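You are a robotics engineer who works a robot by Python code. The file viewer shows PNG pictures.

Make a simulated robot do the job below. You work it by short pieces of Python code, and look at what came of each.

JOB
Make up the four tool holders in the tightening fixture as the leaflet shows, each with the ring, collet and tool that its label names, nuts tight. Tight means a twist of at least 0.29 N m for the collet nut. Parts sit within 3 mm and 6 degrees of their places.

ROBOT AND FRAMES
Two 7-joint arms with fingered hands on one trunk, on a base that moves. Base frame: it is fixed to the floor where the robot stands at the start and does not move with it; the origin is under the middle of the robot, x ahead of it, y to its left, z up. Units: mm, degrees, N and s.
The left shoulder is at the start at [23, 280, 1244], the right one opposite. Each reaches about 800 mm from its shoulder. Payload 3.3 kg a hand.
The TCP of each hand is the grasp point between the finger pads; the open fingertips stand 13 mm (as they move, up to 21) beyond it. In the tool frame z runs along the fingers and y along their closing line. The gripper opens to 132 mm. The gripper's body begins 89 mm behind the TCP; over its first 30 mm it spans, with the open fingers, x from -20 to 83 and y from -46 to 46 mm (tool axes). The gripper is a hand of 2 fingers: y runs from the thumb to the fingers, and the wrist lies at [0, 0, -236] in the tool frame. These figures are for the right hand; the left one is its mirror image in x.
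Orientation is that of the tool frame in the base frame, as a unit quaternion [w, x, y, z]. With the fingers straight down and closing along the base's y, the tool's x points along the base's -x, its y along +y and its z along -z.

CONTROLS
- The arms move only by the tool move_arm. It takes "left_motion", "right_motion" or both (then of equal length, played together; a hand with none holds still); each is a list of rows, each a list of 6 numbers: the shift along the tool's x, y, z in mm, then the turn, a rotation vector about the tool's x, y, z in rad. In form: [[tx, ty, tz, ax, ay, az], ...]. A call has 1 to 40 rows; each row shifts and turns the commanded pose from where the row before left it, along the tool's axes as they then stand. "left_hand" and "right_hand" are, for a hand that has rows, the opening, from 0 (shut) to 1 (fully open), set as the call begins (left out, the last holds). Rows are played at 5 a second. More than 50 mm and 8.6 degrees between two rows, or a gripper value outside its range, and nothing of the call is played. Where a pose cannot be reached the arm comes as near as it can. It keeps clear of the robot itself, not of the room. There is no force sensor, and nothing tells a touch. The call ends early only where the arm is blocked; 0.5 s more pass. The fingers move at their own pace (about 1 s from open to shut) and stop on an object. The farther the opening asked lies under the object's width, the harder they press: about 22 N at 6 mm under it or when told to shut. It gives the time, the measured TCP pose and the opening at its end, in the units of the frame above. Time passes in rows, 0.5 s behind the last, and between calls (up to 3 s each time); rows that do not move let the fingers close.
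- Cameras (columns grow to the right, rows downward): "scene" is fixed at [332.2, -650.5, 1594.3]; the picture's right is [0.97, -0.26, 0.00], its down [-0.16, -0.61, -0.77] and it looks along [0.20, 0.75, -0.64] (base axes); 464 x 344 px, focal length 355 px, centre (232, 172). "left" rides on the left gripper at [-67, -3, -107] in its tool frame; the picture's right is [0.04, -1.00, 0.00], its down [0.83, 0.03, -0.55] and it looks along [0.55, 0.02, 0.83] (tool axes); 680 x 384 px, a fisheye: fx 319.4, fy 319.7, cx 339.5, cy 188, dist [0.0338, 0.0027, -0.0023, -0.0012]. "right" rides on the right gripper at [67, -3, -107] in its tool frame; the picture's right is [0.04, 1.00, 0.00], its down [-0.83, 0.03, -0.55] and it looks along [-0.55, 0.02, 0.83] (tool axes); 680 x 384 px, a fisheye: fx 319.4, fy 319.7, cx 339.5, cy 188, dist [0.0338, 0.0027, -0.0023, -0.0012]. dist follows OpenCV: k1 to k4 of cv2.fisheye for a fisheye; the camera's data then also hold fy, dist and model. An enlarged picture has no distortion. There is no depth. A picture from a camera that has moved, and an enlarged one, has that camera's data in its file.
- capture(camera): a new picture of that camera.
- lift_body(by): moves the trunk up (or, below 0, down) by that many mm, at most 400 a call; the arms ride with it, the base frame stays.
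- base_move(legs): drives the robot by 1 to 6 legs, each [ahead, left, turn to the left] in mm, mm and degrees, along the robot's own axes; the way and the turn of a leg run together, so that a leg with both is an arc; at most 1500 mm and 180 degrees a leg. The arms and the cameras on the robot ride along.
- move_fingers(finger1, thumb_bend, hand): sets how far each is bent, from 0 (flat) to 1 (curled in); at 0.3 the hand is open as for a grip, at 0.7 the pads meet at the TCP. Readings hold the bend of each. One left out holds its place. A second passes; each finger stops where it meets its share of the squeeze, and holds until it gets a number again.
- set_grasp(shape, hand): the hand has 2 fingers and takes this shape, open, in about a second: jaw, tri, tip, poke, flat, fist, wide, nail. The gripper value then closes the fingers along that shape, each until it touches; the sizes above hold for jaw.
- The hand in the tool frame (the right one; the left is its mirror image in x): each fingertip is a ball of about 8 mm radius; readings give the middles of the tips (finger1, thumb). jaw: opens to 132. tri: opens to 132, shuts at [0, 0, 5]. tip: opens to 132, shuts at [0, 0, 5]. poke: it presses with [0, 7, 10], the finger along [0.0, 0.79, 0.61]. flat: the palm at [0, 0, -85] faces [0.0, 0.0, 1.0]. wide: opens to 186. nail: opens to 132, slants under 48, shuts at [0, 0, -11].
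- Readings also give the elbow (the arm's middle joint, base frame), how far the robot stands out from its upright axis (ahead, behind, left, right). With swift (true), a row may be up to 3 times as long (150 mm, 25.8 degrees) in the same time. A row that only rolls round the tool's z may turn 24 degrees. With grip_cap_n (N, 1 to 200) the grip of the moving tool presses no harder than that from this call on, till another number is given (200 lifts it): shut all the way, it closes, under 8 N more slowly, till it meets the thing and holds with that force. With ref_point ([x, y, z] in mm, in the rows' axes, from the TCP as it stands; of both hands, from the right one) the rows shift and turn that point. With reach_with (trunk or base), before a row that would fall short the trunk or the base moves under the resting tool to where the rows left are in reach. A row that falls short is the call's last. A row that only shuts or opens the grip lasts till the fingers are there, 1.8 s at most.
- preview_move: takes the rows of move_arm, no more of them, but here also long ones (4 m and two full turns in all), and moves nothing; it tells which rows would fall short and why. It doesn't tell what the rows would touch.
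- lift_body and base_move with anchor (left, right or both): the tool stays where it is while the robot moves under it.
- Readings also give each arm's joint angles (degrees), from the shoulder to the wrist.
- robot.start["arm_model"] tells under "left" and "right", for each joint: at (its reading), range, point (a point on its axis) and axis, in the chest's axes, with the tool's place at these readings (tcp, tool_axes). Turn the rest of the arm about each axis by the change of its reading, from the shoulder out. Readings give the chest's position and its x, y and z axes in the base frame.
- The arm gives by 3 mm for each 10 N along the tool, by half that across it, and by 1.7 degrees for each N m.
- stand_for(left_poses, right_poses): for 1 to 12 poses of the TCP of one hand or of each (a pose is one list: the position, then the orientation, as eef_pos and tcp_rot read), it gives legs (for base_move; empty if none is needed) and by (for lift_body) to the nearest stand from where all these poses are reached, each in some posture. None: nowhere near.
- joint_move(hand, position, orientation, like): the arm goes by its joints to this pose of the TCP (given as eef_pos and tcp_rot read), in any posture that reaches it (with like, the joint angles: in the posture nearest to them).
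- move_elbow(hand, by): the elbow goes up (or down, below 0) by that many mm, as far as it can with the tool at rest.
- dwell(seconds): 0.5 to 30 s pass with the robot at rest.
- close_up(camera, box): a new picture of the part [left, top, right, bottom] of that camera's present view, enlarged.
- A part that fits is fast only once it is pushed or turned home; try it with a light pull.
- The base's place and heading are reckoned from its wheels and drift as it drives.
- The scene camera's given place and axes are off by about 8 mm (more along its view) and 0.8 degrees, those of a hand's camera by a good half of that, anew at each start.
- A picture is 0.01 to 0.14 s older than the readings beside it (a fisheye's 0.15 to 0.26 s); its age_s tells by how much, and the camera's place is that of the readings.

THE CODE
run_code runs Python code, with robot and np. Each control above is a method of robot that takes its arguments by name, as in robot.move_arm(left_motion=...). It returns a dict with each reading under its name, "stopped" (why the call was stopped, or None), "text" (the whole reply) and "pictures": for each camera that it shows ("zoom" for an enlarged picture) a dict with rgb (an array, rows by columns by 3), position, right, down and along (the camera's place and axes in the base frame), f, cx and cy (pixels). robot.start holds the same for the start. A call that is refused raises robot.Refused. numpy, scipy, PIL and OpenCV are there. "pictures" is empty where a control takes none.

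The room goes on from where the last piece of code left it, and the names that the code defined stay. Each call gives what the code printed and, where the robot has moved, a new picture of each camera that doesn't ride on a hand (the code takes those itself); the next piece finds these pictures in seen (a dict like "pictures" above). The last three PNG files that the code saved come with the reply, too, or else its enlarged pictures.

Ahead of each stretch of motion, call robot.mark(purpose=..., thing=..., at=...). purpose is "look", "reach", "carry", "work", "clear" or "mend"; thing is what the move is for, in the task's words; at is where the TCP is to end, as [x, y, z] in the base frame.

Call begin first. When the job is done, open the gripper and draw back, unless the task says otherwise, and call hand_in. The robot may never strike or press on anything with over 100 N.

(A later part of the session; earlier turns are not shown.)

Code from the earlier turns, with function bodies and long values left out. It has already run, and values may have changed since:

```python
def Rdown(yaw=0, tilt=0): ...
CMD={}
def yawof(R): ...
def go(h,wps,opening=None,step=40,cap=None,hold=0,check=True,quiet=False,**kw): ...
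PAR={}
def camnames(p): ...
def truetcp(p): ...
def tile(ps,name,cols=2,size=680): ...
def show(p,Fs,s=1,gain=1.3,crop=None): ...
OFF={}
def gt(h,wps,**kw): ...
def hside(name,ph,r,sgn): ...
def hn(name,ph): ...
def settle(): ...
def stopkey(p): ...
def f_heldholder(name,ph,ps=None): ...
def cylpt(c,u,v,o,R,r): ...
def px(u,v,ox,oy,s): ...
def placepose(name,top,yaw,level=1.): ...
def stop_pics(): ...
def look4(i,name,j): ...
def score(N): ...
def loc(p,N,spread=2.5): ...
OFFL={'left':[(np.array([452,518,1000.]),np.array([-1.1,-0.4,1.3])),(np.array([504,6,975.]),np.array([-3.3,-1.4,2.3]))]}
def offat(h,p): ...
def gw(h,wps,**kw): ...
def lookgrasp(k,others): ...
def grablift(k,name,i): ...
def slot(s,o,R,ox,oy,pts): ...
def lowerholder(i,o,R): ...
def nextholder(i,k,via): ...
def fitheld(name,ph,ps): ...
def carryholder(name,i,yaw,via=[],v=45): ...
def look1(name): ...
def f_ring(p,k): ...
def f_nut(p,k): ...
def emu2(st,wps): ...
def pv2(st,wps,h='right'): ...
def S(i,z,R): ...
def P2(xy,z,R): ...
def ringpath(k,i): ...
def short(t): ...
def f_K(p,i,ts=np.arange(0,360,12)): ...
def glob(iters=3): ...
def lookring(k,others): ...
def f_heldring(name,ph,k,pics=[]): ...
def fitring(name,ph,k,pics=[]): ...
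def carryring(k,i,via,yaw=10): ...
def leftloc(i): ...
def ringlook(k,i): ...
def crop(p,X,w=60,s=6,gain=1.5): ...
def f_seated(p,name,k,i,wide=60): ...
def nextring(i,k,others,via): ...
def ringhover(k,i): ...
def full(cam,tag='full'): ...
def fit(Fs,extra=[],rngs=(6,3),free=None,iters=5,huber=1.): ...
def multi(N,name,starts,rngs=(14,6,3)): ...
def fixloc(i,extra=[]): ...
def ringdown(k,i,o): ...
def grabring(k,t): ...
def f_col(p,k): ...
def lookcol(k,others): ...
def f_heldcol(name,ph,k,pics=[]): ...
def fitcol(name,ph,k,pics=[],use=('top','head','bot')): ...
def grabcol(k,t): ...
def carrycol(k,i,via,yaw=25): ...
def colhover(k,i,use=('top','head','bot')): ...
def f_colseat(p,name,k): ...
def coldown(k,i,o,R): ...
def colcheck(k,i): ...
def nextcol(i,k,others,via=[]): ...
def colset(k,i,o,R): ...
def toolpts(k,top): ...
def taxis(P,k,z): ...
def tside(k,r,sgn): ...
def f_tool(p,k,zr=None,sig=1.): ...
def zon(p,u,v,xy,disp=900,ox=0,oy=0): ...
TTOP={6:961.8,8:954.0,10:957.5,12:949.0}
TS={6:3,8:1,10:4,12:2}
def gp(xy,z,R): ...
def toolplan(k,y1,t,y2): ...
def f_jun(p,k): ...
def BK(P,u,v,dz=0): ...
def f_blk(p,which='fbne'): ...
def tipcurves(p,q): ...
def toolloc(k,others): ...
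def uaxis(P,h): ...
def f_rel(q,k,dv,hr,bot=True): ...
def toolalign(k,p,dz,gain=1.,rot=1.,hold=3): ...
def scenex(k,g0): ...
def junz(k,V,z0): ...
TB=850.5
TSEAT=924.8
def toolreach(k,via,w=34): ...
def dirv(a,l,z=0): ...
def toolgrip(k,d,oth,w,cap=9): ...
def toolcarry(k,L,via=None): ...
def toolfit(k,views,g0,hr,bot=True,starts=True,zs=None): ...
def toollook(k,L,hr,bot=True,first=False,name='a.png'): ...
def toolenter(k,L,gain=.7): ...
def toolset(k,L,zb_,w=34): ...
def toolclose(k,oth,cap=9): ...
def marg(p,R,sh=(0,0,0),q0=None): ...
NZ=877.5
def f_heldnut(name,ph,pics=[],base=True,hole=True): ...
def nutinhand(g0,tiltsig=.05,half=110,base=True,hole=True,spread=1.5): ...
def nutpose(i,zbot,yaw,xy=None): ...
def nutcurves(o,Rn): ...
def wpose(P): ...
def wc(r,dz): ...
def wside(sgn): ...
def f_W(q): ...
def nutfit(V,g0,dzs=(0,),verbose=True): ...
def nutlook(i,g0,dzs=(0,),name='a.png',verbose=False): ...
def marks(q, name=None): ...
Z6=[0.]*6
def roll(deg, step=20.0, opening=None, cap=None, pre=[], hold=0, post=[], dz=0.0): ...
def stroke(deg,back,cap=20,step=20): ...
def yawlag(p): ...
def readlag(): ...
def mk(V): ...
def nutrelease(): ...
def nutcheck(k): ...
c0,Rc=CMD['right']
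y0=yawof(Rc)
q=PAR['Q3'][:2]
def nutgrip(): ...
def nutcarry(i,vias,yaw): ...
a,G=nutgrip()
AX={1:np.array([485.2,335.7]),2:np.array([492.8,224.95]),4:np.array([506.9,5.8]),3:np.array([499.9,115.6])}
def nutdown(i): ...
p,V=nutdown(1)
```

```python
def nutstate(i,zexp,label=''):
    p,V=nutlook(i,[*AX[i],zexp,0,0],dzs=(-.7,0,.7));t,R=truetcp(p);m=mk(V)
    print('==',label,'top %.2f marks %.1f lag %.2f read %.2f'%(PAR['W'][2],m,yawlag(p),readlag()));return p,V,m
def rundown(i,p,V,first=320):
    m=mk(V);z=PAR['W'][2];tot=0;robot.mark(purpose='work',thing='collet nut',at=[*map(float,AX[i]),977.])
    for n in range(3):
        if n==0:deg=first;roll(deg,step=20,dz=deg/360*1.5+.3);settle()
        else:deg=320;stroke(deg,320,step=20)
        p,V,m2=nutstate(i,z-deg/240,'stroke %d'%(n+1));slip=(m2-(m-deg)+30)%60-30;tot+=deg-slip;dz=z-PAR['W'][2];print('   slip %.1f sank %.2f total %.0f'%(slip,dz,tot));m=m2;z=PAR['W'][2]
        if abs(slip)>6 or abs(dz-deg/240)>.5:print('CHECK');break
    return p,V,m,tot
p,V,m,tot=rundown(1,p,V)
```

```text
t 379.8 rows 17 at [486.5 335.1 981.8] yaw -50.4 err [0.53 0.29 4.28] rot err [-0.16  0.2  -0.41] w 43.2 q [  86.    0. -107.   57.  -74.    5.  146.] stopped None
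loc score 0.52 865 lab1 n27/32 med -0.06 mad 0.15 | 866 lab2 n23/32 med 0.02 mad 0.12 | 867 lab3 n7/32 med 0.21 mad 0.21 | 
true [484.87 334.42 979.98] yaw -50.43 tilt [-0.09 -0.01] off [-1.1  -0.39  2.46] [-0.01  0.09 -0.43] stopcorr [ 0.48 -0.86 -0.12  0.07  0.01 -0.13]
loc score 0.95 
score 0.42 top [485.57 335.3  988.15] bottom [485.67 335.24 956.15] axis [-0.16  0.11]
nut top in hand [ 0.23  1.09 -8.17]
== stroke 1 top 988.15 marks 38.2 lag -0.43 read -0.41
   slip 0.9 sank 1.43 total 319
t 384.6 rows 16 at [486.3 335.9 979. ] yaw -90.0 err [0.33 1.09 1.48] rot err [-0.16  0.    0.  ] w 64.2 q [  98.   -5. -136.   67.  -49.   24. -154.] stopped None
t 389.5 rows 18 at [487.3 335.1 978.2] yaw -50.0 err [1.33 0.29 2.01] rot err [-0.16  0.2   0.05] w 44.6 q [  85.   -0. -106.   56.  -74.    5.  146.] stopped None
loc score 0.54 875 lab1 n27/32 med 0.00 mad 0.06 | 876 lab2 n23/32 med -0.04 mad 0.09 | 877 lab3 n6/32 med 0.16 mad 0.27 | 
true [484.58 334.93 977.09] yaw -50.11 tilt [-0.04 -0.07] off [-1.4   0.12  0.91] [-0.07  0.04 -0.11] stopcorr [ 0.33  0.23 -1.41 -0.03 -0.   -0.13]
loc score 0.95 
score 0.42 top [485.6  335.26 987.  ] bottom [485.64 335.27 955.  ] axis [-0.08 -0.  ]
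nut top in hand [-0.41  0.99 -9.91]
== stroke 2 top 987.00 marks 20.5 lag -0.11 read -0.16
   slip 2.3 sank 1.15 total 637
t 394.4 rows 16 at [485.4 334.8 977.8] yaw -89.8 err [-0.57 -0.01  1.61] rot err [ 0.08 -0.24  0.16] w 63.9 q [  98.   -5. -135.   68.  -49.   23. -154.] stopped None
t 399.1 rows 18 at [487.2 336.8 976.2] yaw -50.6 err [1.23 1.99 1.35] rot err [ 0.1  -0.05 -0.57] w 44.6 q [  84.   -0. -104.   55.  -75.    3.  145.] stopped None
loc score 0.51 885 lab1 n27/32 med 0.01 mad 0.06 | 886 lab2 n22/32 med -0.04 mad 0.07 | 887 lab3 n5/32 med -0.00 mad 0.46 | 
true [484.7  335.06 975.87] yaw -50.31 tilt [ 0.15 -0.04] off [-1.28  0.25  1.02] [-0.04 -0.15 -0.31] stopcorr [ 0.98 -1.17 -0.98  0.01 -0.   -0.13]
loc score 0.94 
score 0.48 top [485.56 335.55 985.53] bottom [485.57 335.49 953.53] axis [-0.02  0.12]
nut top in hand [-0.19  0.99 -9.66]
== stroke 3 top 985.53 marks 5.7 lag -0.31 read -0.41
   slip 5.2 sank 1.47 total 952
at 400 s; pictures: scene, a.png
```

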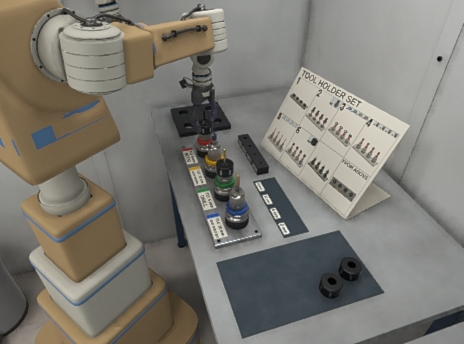

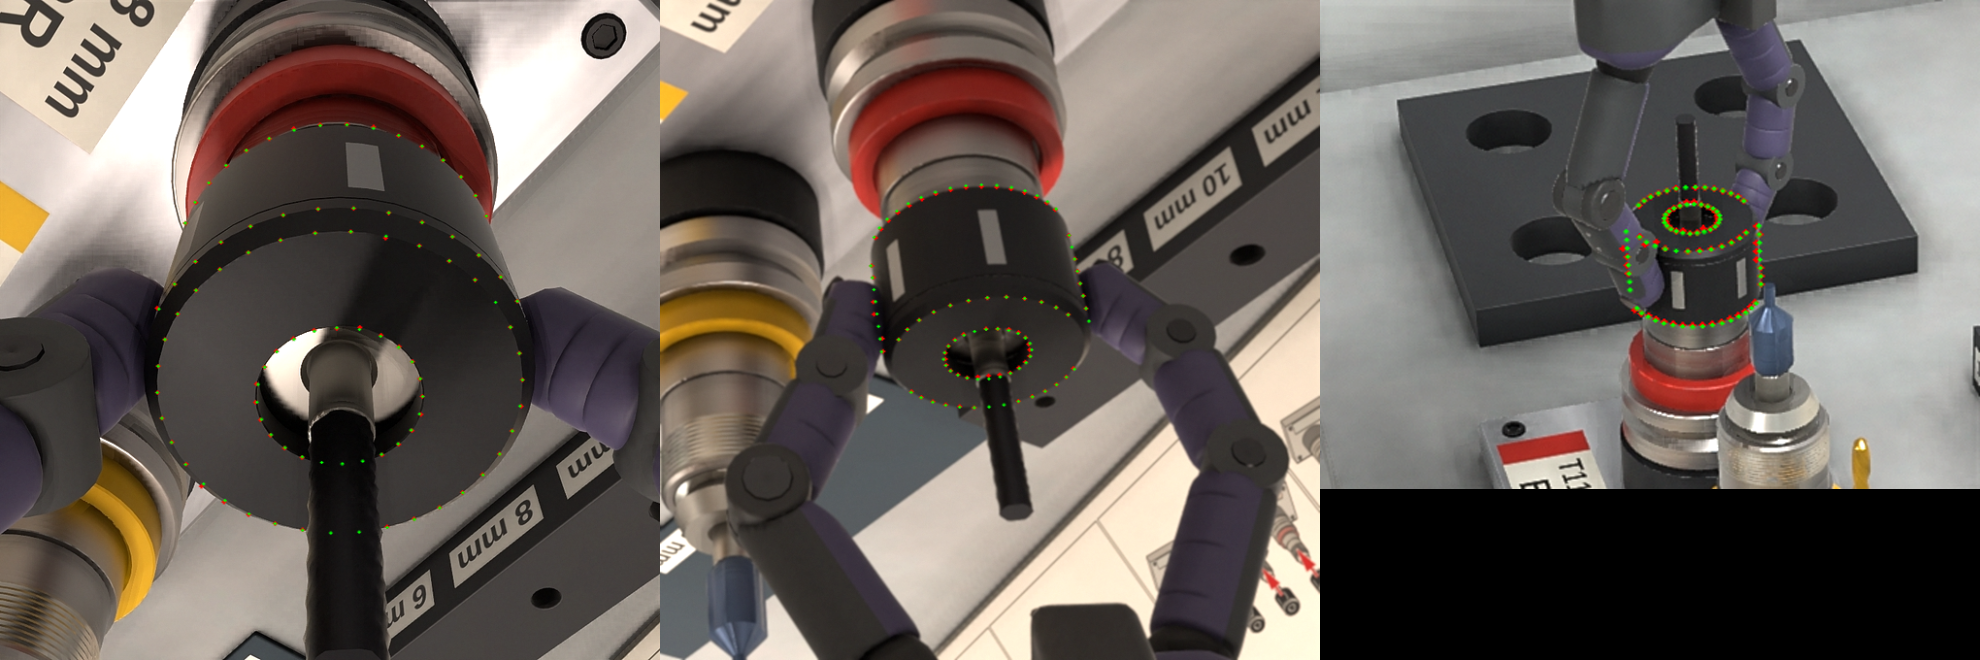

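```python
def finish(i,m,tot,main=160,back=235):
    roll(-back,step=23,opening=64/132,pre=[Z6])
    roll(main,step=16,opening=0,cap=200,pre=[Z6,Z6],dz=main/240);settle()
    p,V,m2=nutstate(i,984.9,'main');slip=(m2-(m-main)+30)%60-30;tot+=main-slip;m=m2;print('   slip %.1f total %.0f'%(slip,tot));used=main
    while slip<6 and used+18<=back+10:
        roll(18,step=6);settle();used+=18
        p,V,m2=nutstate(i,984.8,'step');slip=(m2-(m-18)+30)%60-30;tot+=18-slip;m=m2;print('   slip %.1f total %.0f'%(slip,tot))
    return p,V,m,tot
p,V,m,tot=finish(1,m,tot)
```

```text
t 403.3 rows 13 at [487.5 337.1 976.3] yaw -175.1 err [1.53 2.29 1.45] rot err [ 0.11  0.   -0.07] w 63.9 q [  94.   -3. -127.   64.  -57.   19.  -76.] stopped None
t 407.2 rows 13 at [486.2 335.3 974.9] yaw 24.8 err [0.23 0.49 0.71] rot err [-0.2  -0.16 -0.18] w 44.0 q [  88.   -0. -111.   58.  -71.    8.   74.] stopped None
loc score 0.65 895 lab1 n23/32 med 0.05 mad 0.13 | 
true [485.7  335.38 975.34] yaw 25.17 tilt [ 0.06 -0.15] off [-0.27  0.56  1.15] [-0.15 -0.06  0.17] stopcorr [ 1.52 -0.55 -0.14  0.   -0.   -0.11]
loc score 0.95 
score 0.41 top [484.81 335.6  985.  ] bottom [485.12 335.58 953.  ] axis [-0.55  0.05]
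nut top in hand [ 0.71  0.56 -9.66]
== main top 985.00 marks 26.0 lag 0.17 read 0.18
   slip 0.3 total 1111
t 409.0 rows 4 at [485.7 335.4 974.9] yaw 7.6 err [-0.27  0.59  0.71] rot err [-0.24  0.21  0.57] w 44.0 q [  86.   -1. -110.   57.  -72.    7.   90.] stopped None
loc score 0.68 903 lab1 n19/32 med -0.05 mad 0.10 | 904 lab2 n21/32 med 0.10 mad 0.15 | 905 lab3 n31/32 med -0.04 mad 0.10 | 
true [485.26 335.04 975.14] yaw 7.60 tilt [-0.08 -0.12] off [-0.72  0.23  0.96] [-0.12  0.08  0.6 ] stopcorr [ 2.   -0.91  0.49  0.13  0.   -0.09]
loc score 0.94 
score 0.45 top [484.48 335.47 984.91] bottom [484.87 335.44 952.91] axis [-0.7   0.04]
nut top in hand [ 0.73  0.51 -9.76]
== step top 984.91 marks 10.2 lag 0.60 read 0.68
   slip 2.2 total 1127
t 410.5 rows 4 at [486.4 335.1 975.1] yaw -9.9 err [0.43 0.29 0.91] rot err [-0.23  0.02  1.13] w 44.2 q [  86.   -1. -110.   57.  -72.    7.  107.] stopped None
loc score 0.75 913 lab1 n21/32 med 0.05 mad 0.16 | 914 lab2 n27/32 med -0.07 mad 0.17 | 915 lab3 n32/32 med 0.01 mad 0.12 | 
true [484.63 335.03 974.89] yaw -10.09 tilt [ 0.03 -0.23] off [-1.35  0.22  0.7 ] [-0.23 -0.03  0.91] stopcorr [ 2.16  0.25 -0.88  0.04 -0.01  0.19]
loc score 0.94 
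score 0.39 top [485.45 335.54 984.82] bottom [485.55 335.41 952.82] axis [-0.18  0.24]
nut top in hand [-0.73  0.6  -9.93]
== step top 984.82 marks 56.2 lag 0.91 read 0.45
   slip 3.9 total 1141
t 412.3 rows 4 at [486.7 335.9 975.3] yaw -28.6 err [0.73 1.09 1.11] rot err [-0.16  0.28  0.4 ] w 44.0 q [  86.   -0. -108.   56.  -72.    6.  125.] stopped None
loc score 0.84 923 lab1 n24/32 med -0.07 mad 0.14 | 924 lab2 n30/32 med 0.08 mad 0.19 | 925 lab3 n32/32 med -0.03 mad 0.06 | 
true [483.19 335.96 974.82] yaw -28.98 tilt [-0.18 -0.03] off [-2.78  1.15  0.64] [-0.03  0.18  0.02] stopcorr [ 1.45 -0.28  0.68  0.03 -0.01 -0.08]
loc score 0.95 
score 0.16 top [484.77 335.99 985.86] bottom [486.05 335.9  953.89] axis [-2.28  0.16]
nut top in hand [ -1.34   0.77 -11.04]
== step top 985.86 marks 53.8 lag 0.02 read 0.04
   slip 15.6 total 1143
at 413 s; pictures: scene, a.png
```

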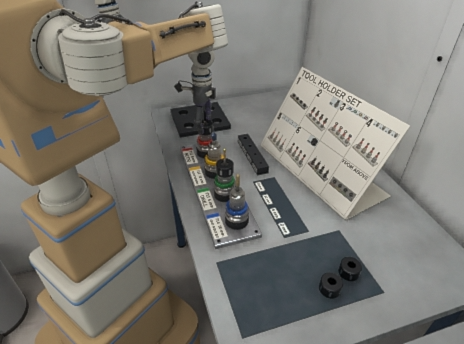

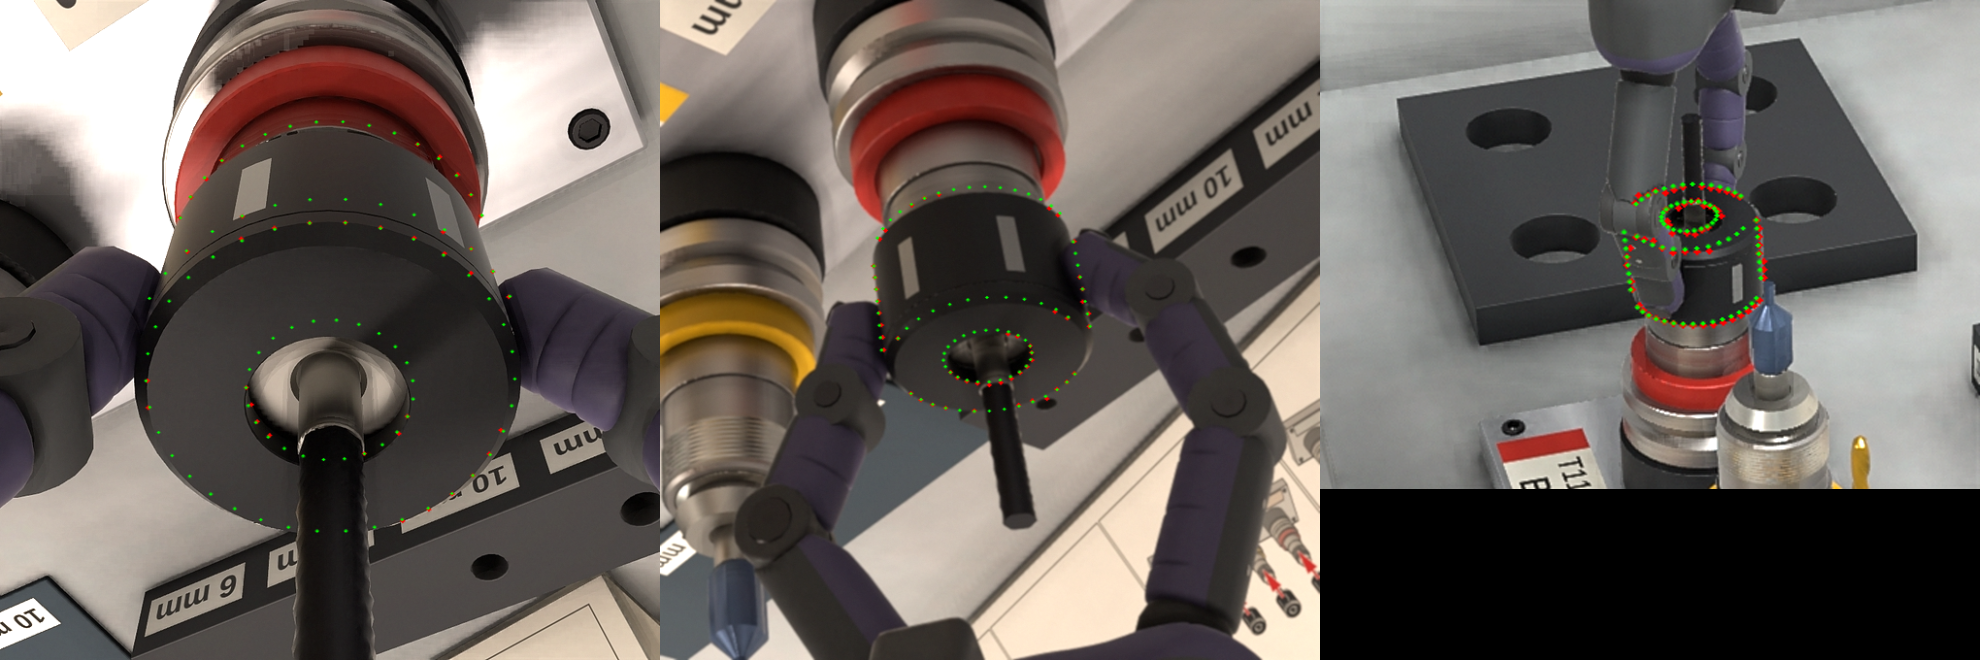

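```python
nutrelease();settle()
p,V,m=nutstate(1,984.8,'released');tile([show(q,[],gain=1.4) for q in V],'b.png',3,660)
o,Rn=wpose(PAR)
if abs(o[2]-984.8)<.6 and np.abs(np.degrees(Rn[:2,2])).max()<1.5:
    OFFL['right'].append((CMD['right'][0].copy(),np.array([-1.3,0.4,1.4])))
    c0,Rc=CMD['right'];y0=yawof(Rc);q=AX[1]
    robot.mark(purpose='reach',thing='collet nut',at=[*map(float,PAR['N3']),NZ])
    gw('right',[(np.r_[q,1050],Rdown(y0+34),22),(np.array([565,215,1066.]),Rdown(y0+75)),(np.array([625,20,1050.]),Rdown(y0+125)),(np.r_[PAR['N3']+[-8,70],965],Rdown(y0+175)),(np.r_[PAR['N3'],912],Rdown(167),30),(np.r_[PAR['N3'],NZ],Rdown(172),18)],hold=1);settle()
    p,a,G=nutcheck(3);tile([p,show(a,G,gain=1.6)],'a.png',2,700)
```

```text
t 414.1 rows 1 at [487.  334.6 973.8] yaw -29.4 err [ 1.03 -0.21 -0.39] rot err [-0.08  0.14 -0.43] w 68.1 q [  86.   -0. -108.   56.  -72.    6.  126.] stopped None
loc score 0.82 933 lab1 n22/32 med -0.04 mad 0.20 | 934 lab2 n30/32 med -0.03 mad 0.13 | 935 lab3 n32/32 med -0.03 mad 0.08 | 
true [484.94 334.95 974.51] yaw -29.31 tilt [-0.09 -0.11] off [-1.04  0.14  0.33] [-0.11  0.09 -0.31] stopcorr [ 1.7  -0.4  -1.16  0.04 -0.01 -0.08]
loc score 0.95 
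score 0.45 top [485.77 335.15 984.89] bottom [485.77 335.11 952.89] axis [0.   0.07]
nut top in hand [ -0.63   0.55 -10.38]
== released top 984.89 marks 57.5 lag -0.31 read -0.32
t 421.6 rows 31 at [ 666.3 -242.4  876.3] yaw 171.7 err [-0.28  0.31  0.68] rot err [ 0.01  0.11 -0.26] w 68.2 q [  70.   71. -128.   53.  -35.   24. -136.] stopped None
943 top n35/36 med -0.13 mad 0.15 | 943 cham n14/14 med -0.10 mad 0.15 | 943 hole n24/24 med 0.92 mad 0.92 | 943 base n12/12 med -0.14 mad 0.22 | 
score 0.64 nut in hand [ 1.08  0.42 -9.28] tilt [3.63 0.11]
at 422 s; pictures: scene, b.png, a.png
```

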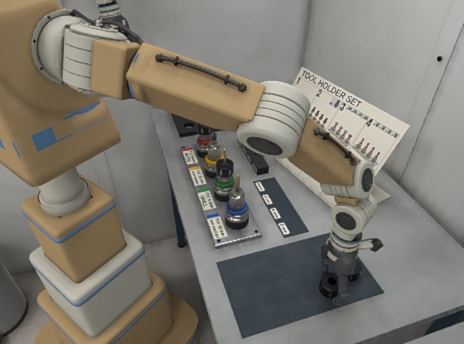

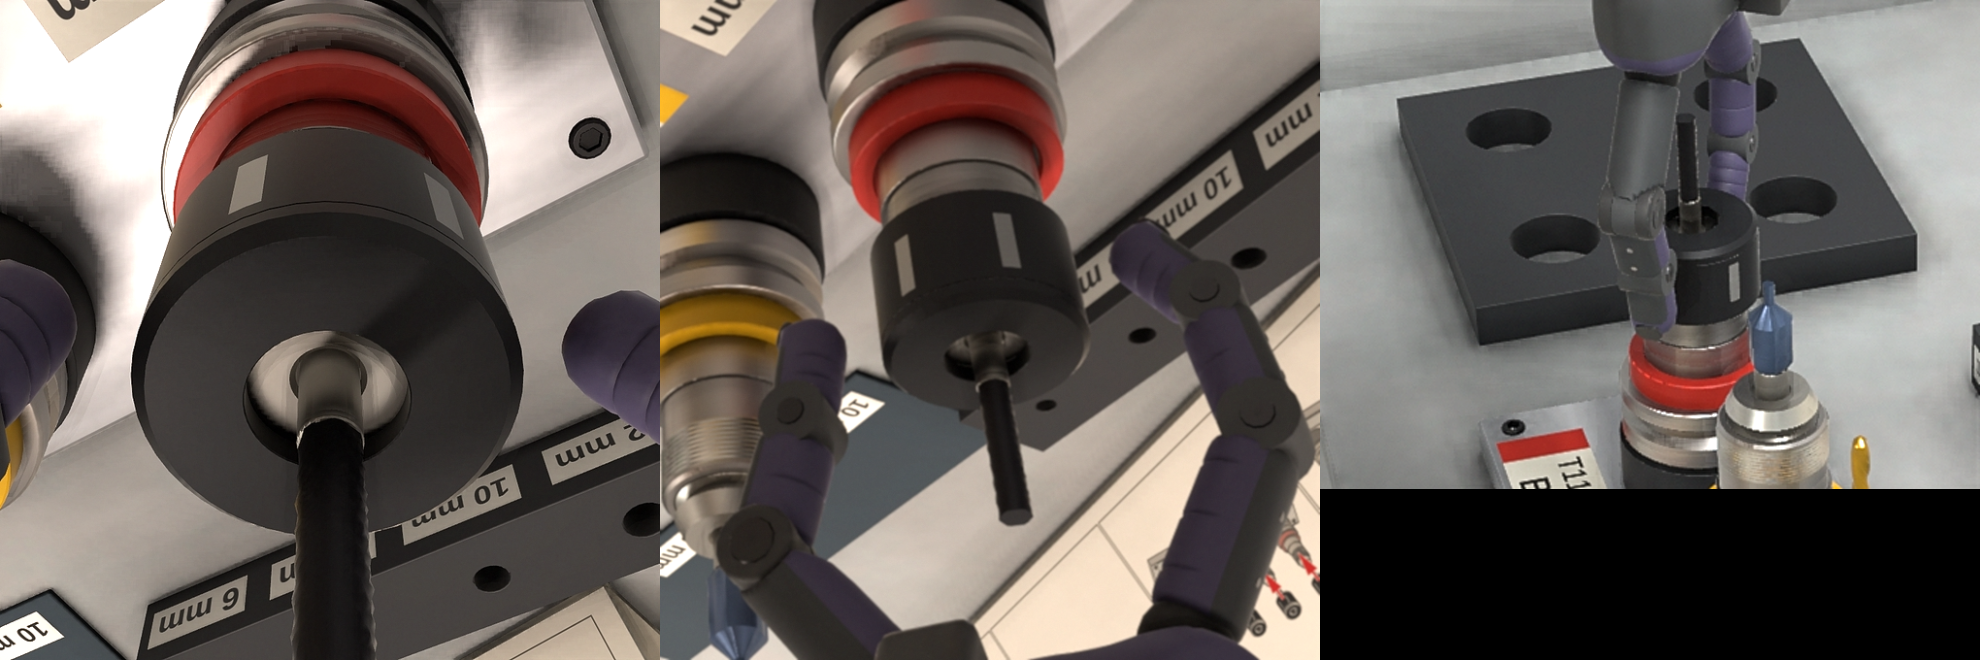

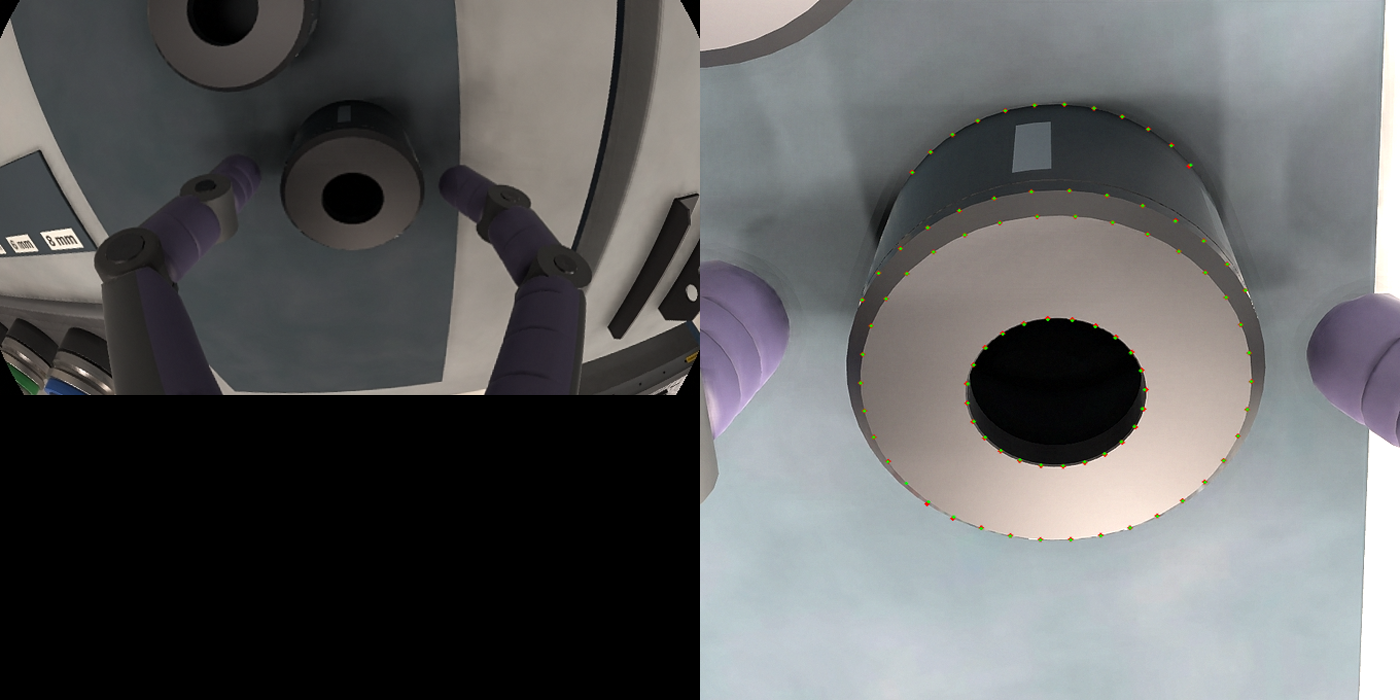

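```python
a,G=nutgrip()
if np.abs(PAR['gn'][:2]).max()<1.6:
    p,V=nutcarry(2,[(645,-140,985,190),(612,20,1058,226),(548,175,1068,258)],272)
```

```text
t 423.4 rows 4 at [ 666.8 -243.1  877.1] yaw 171.7 err [-0.85 -0.23  1.48] rot err [ 0.01  0.11 -0.26] w 44.2 q [  70.   71. -128.   53.  -36.   25. -136.] stopped None
945 top n36/36 med -0.05 mad 0.12 | 945 cham n14/14 med -0.09 mad 0.14 | 945 hole n24/24 med 0.99 mad 0.99 | 945 base n12/12 med -0.31 mad 0.35 | 
score 0.65 nut in hand [ 0.15  1.14 -9.55] tilt [9.31 5.4 ]
t 429.4 rows 24 at [ 492.   225.5 1005.4] yaw -88.4 err [-1.87  1.38  0.36] rot err [ 0.    0.   -0.38] w 43.6 q [  98.   22. -118.   98.  -64.    3. -158.] stopped None
loc score 0.67 947 lab2 n28/32 med 0.02 mad 0.07 | 948 lab3 n13/32 med -0.05 mad 0.10 | 949 lab4 n28/32 med -0.03 mad 0.06 | 
true [ 490.41  224.57 1005.08] yaw -88.36 tilt [ 0.06 -0.  ] off [-3.46  0.45  0.04] [-0.   -0.06 -0.36] stopcorr [-1.38  0.74  0.25  0.02  0.   -0.13]
loc score 0.66 951 lab2 n28/32 med 0.02 mad 0.07 | 952 lab3 n13/32 med -0.03 mad 0.07 | 953 lab4 n28/32 med -0.04 mad 0.07 | 
true [ 490.41  224.58 1005.08] yaw -88.36 tilt [ 0.06 -0.01] off [-3.46  0.46  0.04] [-0.01 -0.06 -0.36] stopcorr [-1.38  0.75  0.25  0.01  0.   -0.13]
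loc score 0.93 
score 0.41 top [ 491.51  225.06 1014.3 ] bottom [491.28 224.89 982.31] axis [0.41 0.31]
nut top in hand [ 0.45  1.12 -9.22]
at 430 s; pictures: scene, a.png
```

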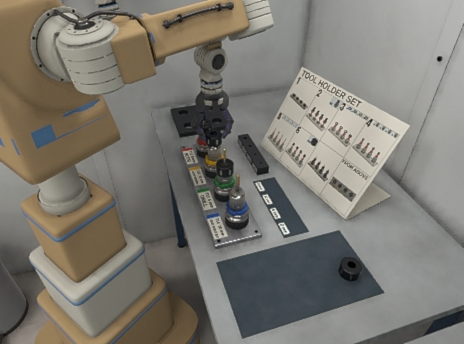

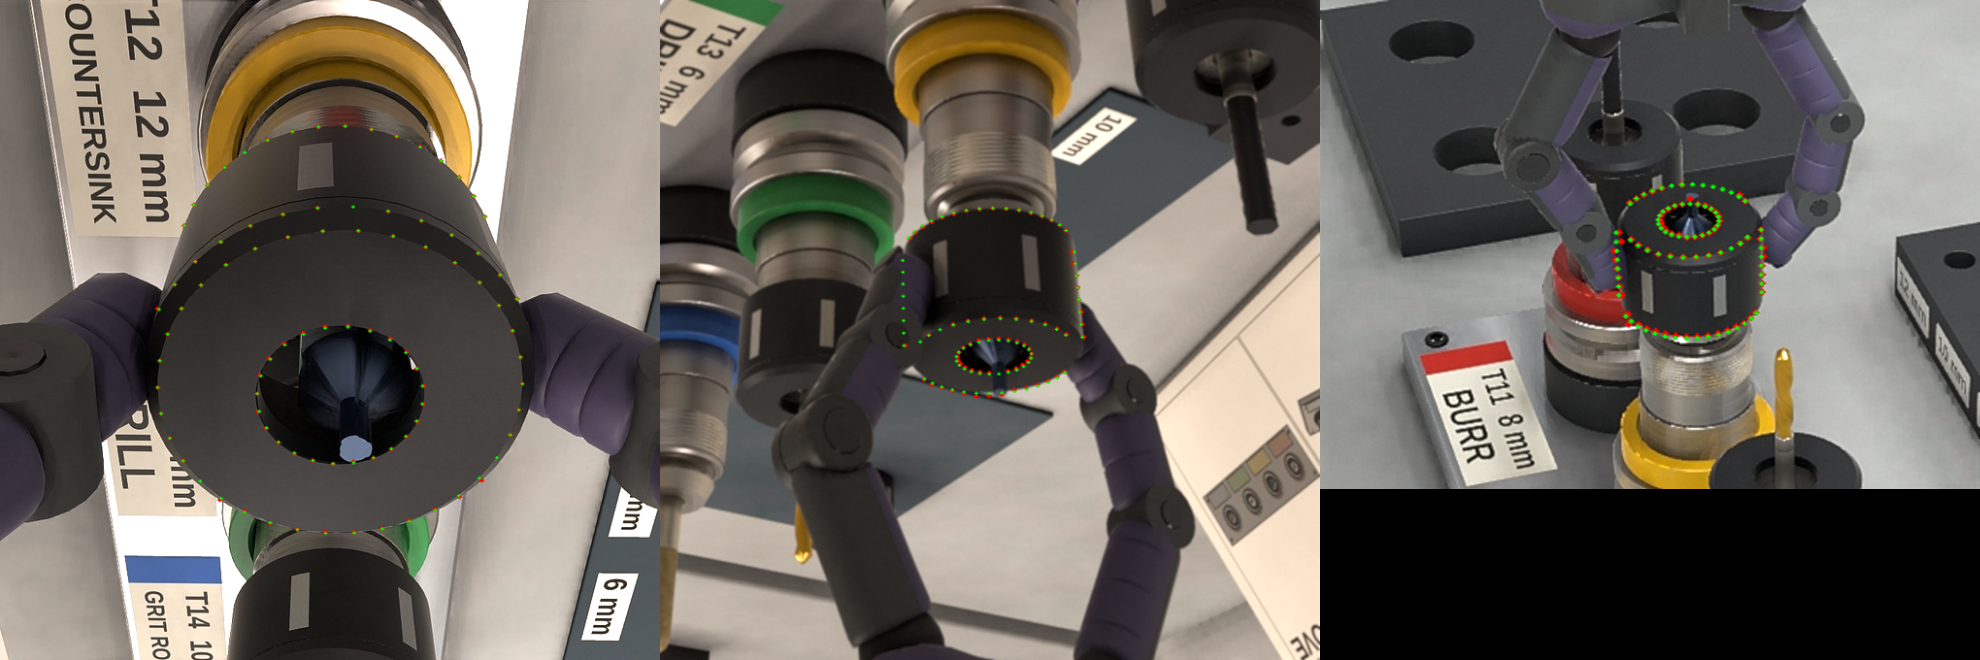

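```python
def nutdown(i):
    o,Rn=wpose(PAR);b=o-32*Rn[:,2];d=np.r_[AX[i]-b[:2],0]*.85;c0,Rc=CMD['right'];dz=989.66-1.2-o[2];print(d,dz)
    go('right',[(c0+d+[0,0,-2],Rc,6),(c0+d+[0,0,-11],Rc,6),(c0+d+[0,0,dz],Rc,4)],hold=0);settle()
    p,V=nutlook(i,[*AX[i],989.6,0,0],dzs=(0,2.5,5));print('marks %.1f lag %.2f'%(mk(V),yawlag(p)));return p,V
p,V=nutdown(2)
```

```text
[1.29 0.05 0.  ] -25.84497873403916
t 431.8 rows 8 at [494.2 225.1 979.7] yaw -88.4 err [-0.96  0.93  0.5 ] rot err [ 0.08  0.08 -0.38] w 43.6 q [  94.   21. -120.   95.  -62.    2. -160.] stopped None
loc score 0.58 961 lab2 n26/32 med -0.01 mad 0.07 | 962 lab3 n13/32 med 0.19 mad 0.20 | 963 lab4 n26/32 med -0.02 mad 0.10 | 
true [492.51 224.73 980.03] yaw -88.31 tilt [-0.   -0.11] off [-2.65  0.56  0.83] [-0.11  0.   -0.31] stopcorr [ 0.61 -0.31  0.54 -0.03  0.   -0.11]
loc score 0.93 
score 0.37 top [493.27 225.14 989.54] bottom [493.12 225.   957.54] axis [0.27 0.26]
nut top in hand [ 0.38  0.77 -9.51]
marks 39.5 lag -0.31
at 432 s; pictures: scene, a.png
```

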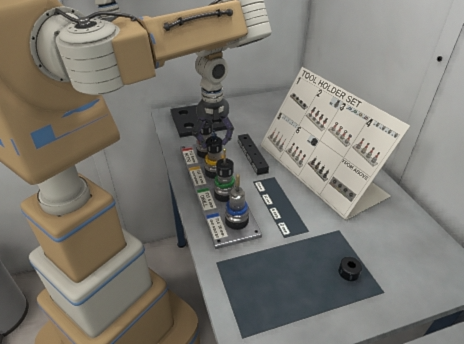

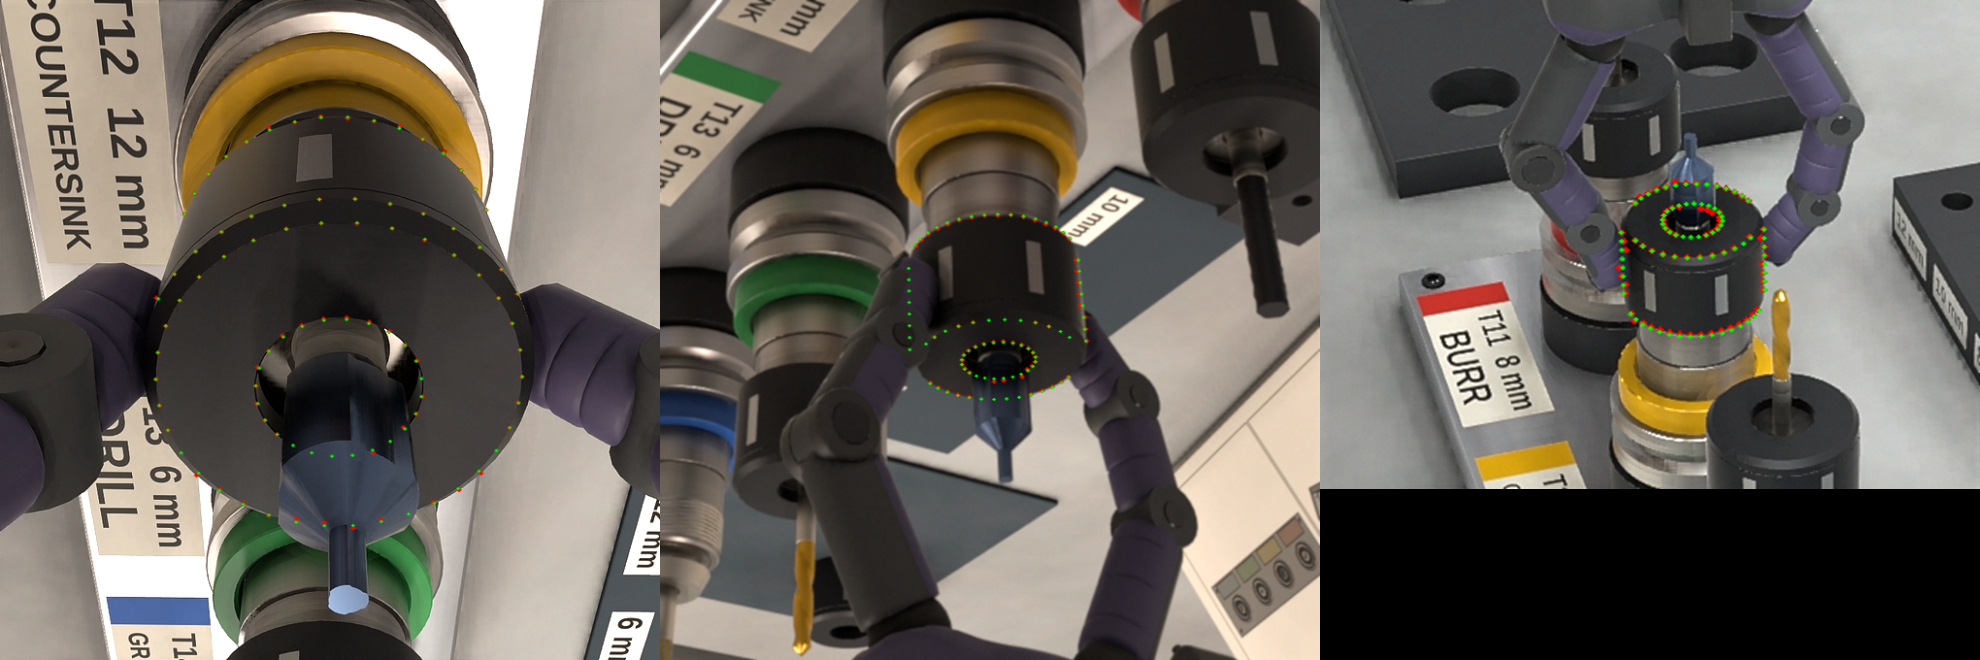

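```python
def stroke(deg,back,cap=20,step=20):
    roll(-back,step=23,opening=64/132,pre=[Z6])
    roll(deg,step=step,opening=0,cap=cap,pre=[Z6,Z6],dz=deg/240);settle()
p,V,m,tot=rundown(2,p,V)
```

```text
t 436.1 rows 17 at [494.  225.  979.5] yaw -48.3 err [-1.16  0.83  1.94] rot err [-0.16  0.2  -0.31] w 43.2 q [  86.   24. -104.   92.  -74.   -4.  154.] stopped None
loc score 0.64 971 lab2 n27/32 med -0.02 mad 0.05 | 972 lab3 n28/32 med -0.03 mad 0.08 | 973 lab4 n10/32 med -0.06 mad 0.20 | 
true [493.1  224.96 978.86] yaw -48.17 tilt [-0.2   0.01] off [-2.06  0.79  1.3 ] [ 0.01  0.2  -0.17] stopcorr [ 1.17 -0.03 -0.01  0.04  0.   -0.11]
loc score 0.91 
score 0.34 top [493.14 225.79 988.33] bottom [493.11 225.72 956.33] axis [0.06 0.13]
nut top in hand [ 0.61  0.56 -9.47]
== stroke 1 top 988.33 marks 22.5 lag -0.17 read -0.16
   slip 2.9 sank 1.21 total 317
t 440.9 rows 16 at [494.5 225.2 979.2] yaw -87.9 err [-0.66  1.03  1.64] rot err [-0.16  0.16  0.11] w 64.2 q [  99.   18. -129.   96.  -53.    5. -157.] stopped None
t 445.9 rows 19 at [494.9 225.3 978.3] yaw -48.2 err [-0.26  1.13  2.07] rot err [-0.06  0.15 -0.16] w 43.8 q [  85.   24. -104.   92.  -74.   -6.  154.] stopped None
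loc score 0.61 981 lab2 n25/32 med 0.01 mad 0.08 | 982 lab3 n30/32 med 0.07 mad 0.13 | 983 lab4 n10/32 med 0.08 mad 0.12 | 
true [493.29 224.94 976.47] yaw -47.95 tilt [-0.09 -0.16] off [-1.87  0.77  0.24] [-0.16  0.09  0.05] stopcorr [ 0.7  -0.71 -0.91  0.04 -0.01 -0.1 ]
loc score 0.92 
score 0.33 top [493.09 225.74 986.98] bottom [492.92 225.65 954.98] axis [0.3  0.17]
nut top in hand [  0.72   0.35 -10.51]
== stroke 2 top 986.98 marks 3.7 lag 0.05 read -0.01
   slip 1.3 sank 1.34 total 636
t 450.7 rows 16 at [495.2 225.  976.4] yaw -87.8 err [0.04 0.83 0.17] rot err [-0.09  0.24  0.19] w 63.5 q [ 101.   17. -131.   97.  -51.    7. -156.] stopped None
t 455.7 rows 19 at [495.  224.7 974.2] yaw -47.9 err [-0.16  0.53 -0.7 ] rot err [-0.1   0.05  0.1 ] w 43.3 q [  86.   24. -106.   92.  -73.   -5.  154.] stopped None
loc score 0.61 991 lab2 n25/32 med 0.02 mad 0.08 | 992 lab3 n29/32 med -0.02 mad 0.15 | 993 lab4 n10/32 med -0.00 mad 0.12 | 
true [493.17 224.55 974.88] yaw -47.79 tilt [ 0.05 -0.09] off [-1.99  0.38 -0.01] [-0.09 -0.05  0.21] stopcorr [ 0.51  0.12 -1.48  0.06  0.   -0.18]
loc score 0.90 
score 0.35 top [492.7  225.69 985.67] bottom [492.73 225.6  953.67] axis [-0.04  0.15]
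nut top in hand [  1.14   0.41 -10.79]
== stroke 3 top 985.67 marks 45.8 lag 0.21 read 0.20
   slip 2.1 sank 1.32 total 954
at 456 s; pictures: scene, a.png
```

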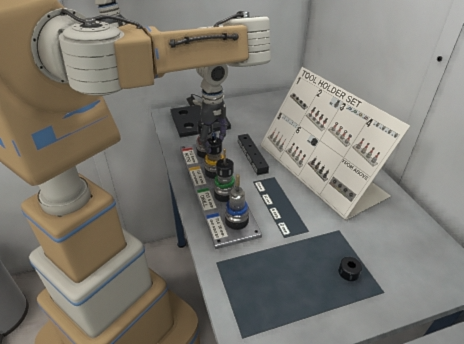

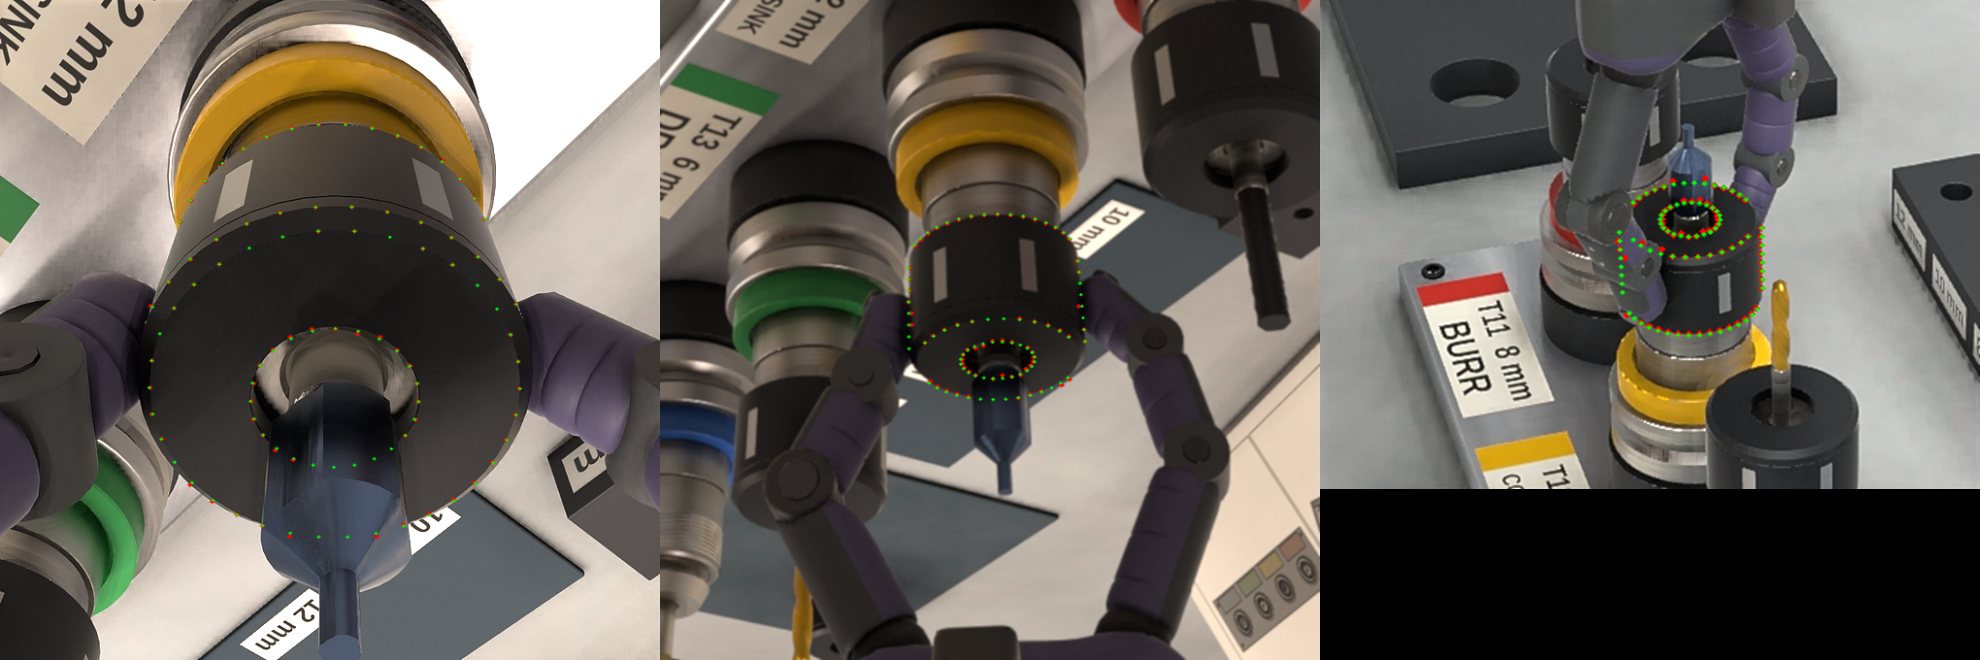

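```python
def finish(i,m,tot,main=172,back=225):
    roll(-back,step=23,opening=64/132,pre=[Z6])
    roll(main,step=16,opening=0,cap=200,pre=[Z6,Z6],dz=main/240);settle()
    p,V,m2=nutstate(i,984.9,'main');slip=(m2-(m-main)+30)%60-30;tot+=main-slip;m=m2;print('   slip %.1f total %.0f'%(slip,tot));used=main
    while used+15<=back+10:
        roll(15,step=6);settle();used+=15
        p,V,m2=nutstate(i,984.8,'step');slip=(m2-(m-15)+30)%60-30;tot+=15-slip;m=m2;print('   slip %.1f total %.0f'%(slip,tot))
        if slip>6 or (slip>2.5 and yawlag(p)>.75):break
    return p,V,m,tot
p,V,m,tot=finish(2,m,tot)
```

```text
t 459.7 rows 12 at [494.8 225.5 977.5] yaw 177.0 err [-0.36  1.33  2.6 ] rot err [-0.11  0.35  0.02] w 64.4 q [  99.   19. -127.   96.  -55.    5.  -63.] stopped None
t 463.9 rows 14 at [494.7 224.6 974.8] yaw 5.2 err [-0.46  0.43  0.62] rot err [0.1  0.23 0.16] w 44.3 q [  87.   24. -108.   93.  -71.   -4.  102.] stopped None
loc score 0.77 1001 lab1 n32/32 med 0.02 mad 0.04 | 1002 lab2 n19/32 med -0.00 mad 0.04 | 1003 lab3 n23/32 med 0.27 mad 0.31 | 1004 lab4 n31/32 med -0.03 mad 0.05 | 
true [493.23 225.15 974.63] yaw 5.27 tilt [-0.26  0.18] off [-1.93  0.98  0.45] [0.18 0.26 0.27] stopcorr [ 2.03 -1.33 -1.38  0.11 -0.   -0.09]
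loc score 0.91 
score 0.40 top [493.34 225.67 984.8 ] bottom [493.21 225.69 952.8 ] axis [ 0.23 -0.05]
nut top in hand [ -0.11   0.54 -10.18]
== main top 984.80 marks 57.6 lag 0.27 read 0.16
   slip 3.8 total 1122
t 465.5 rows 4 at [495.2 224.5 974.4] yaw -9.4 err [0.04 0.33 0.22] rot err [0.12 0.1  0.6 ] w 44.1 q [  86.   24. -105.   92.  -73.   -5.  116.] stopped None
loc score 0.70 1012 lab1 n18/32 med -0.14 mad 0.14 | 1013 lab2 n19/32 med 0.11 mad 0.11 | 1014 lab3 n30/32 med -0.01 mad 0.12 | 1015 lab4 n31/32 med -0.05 mad 0.08 | 
true [493.45 224.96 974.33] yaw -9.39 tilt [0.   0.15] off [-1.71  0.79  0.15] [ 0.15 -0.    0.61] stopcorr [ 1.4  -0.1  -0.86  0.03  0.   -0.17]
loc score 0.91 
score 0.38 top [492.82 225.61 984.77] bottom [492.87 225.62 952.77] axis [-0.09 -0.03]
nut top in hand [  0.74   0.56 -10.44]
== step top 984.77 marks 46.3 lag 0.61 read 0.60
   slip 3.7 total 1133
t 467.1 rows 4 at [494.5 224.7 976. ] yaw -23.9 err [-0.66  0.53  1.82] rot err [0.16 0.2  1.1 ] w 44.2 q [  87.   24. -108.   93.  -71.   -4.  131.] stopped None
loc score 0.82 1023 lab2 n23/32 med -0.05 mad 0.13 | 1024 lab3 n29/32 med -0.01 mad 0.08 | 1025 lab4 n31/32 med -0.02 mad 0.07 | 
true [493.73 224.72 974.36] yaw -23.87 tilt [-0.09  0.13] off [-1.43  0.55  0.18] [0.13 0.09 1.13] stopcorr [ 1.34 -1.28  0.01  0.01 -0.   -0.1 ]
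loc score 0.91 
score 0.38 top [492.81 225.63 984.88] bottom [492.88 225.57 952.88] axis [-0.12  0.11]
nut top in hand [  1.23   0.48 -10.53]
== step top 984.88 marks 38.8 lag 1.13 read 1.10
   slip 7.5 total 1141
at 468 s; pictures: scene, a.png
```

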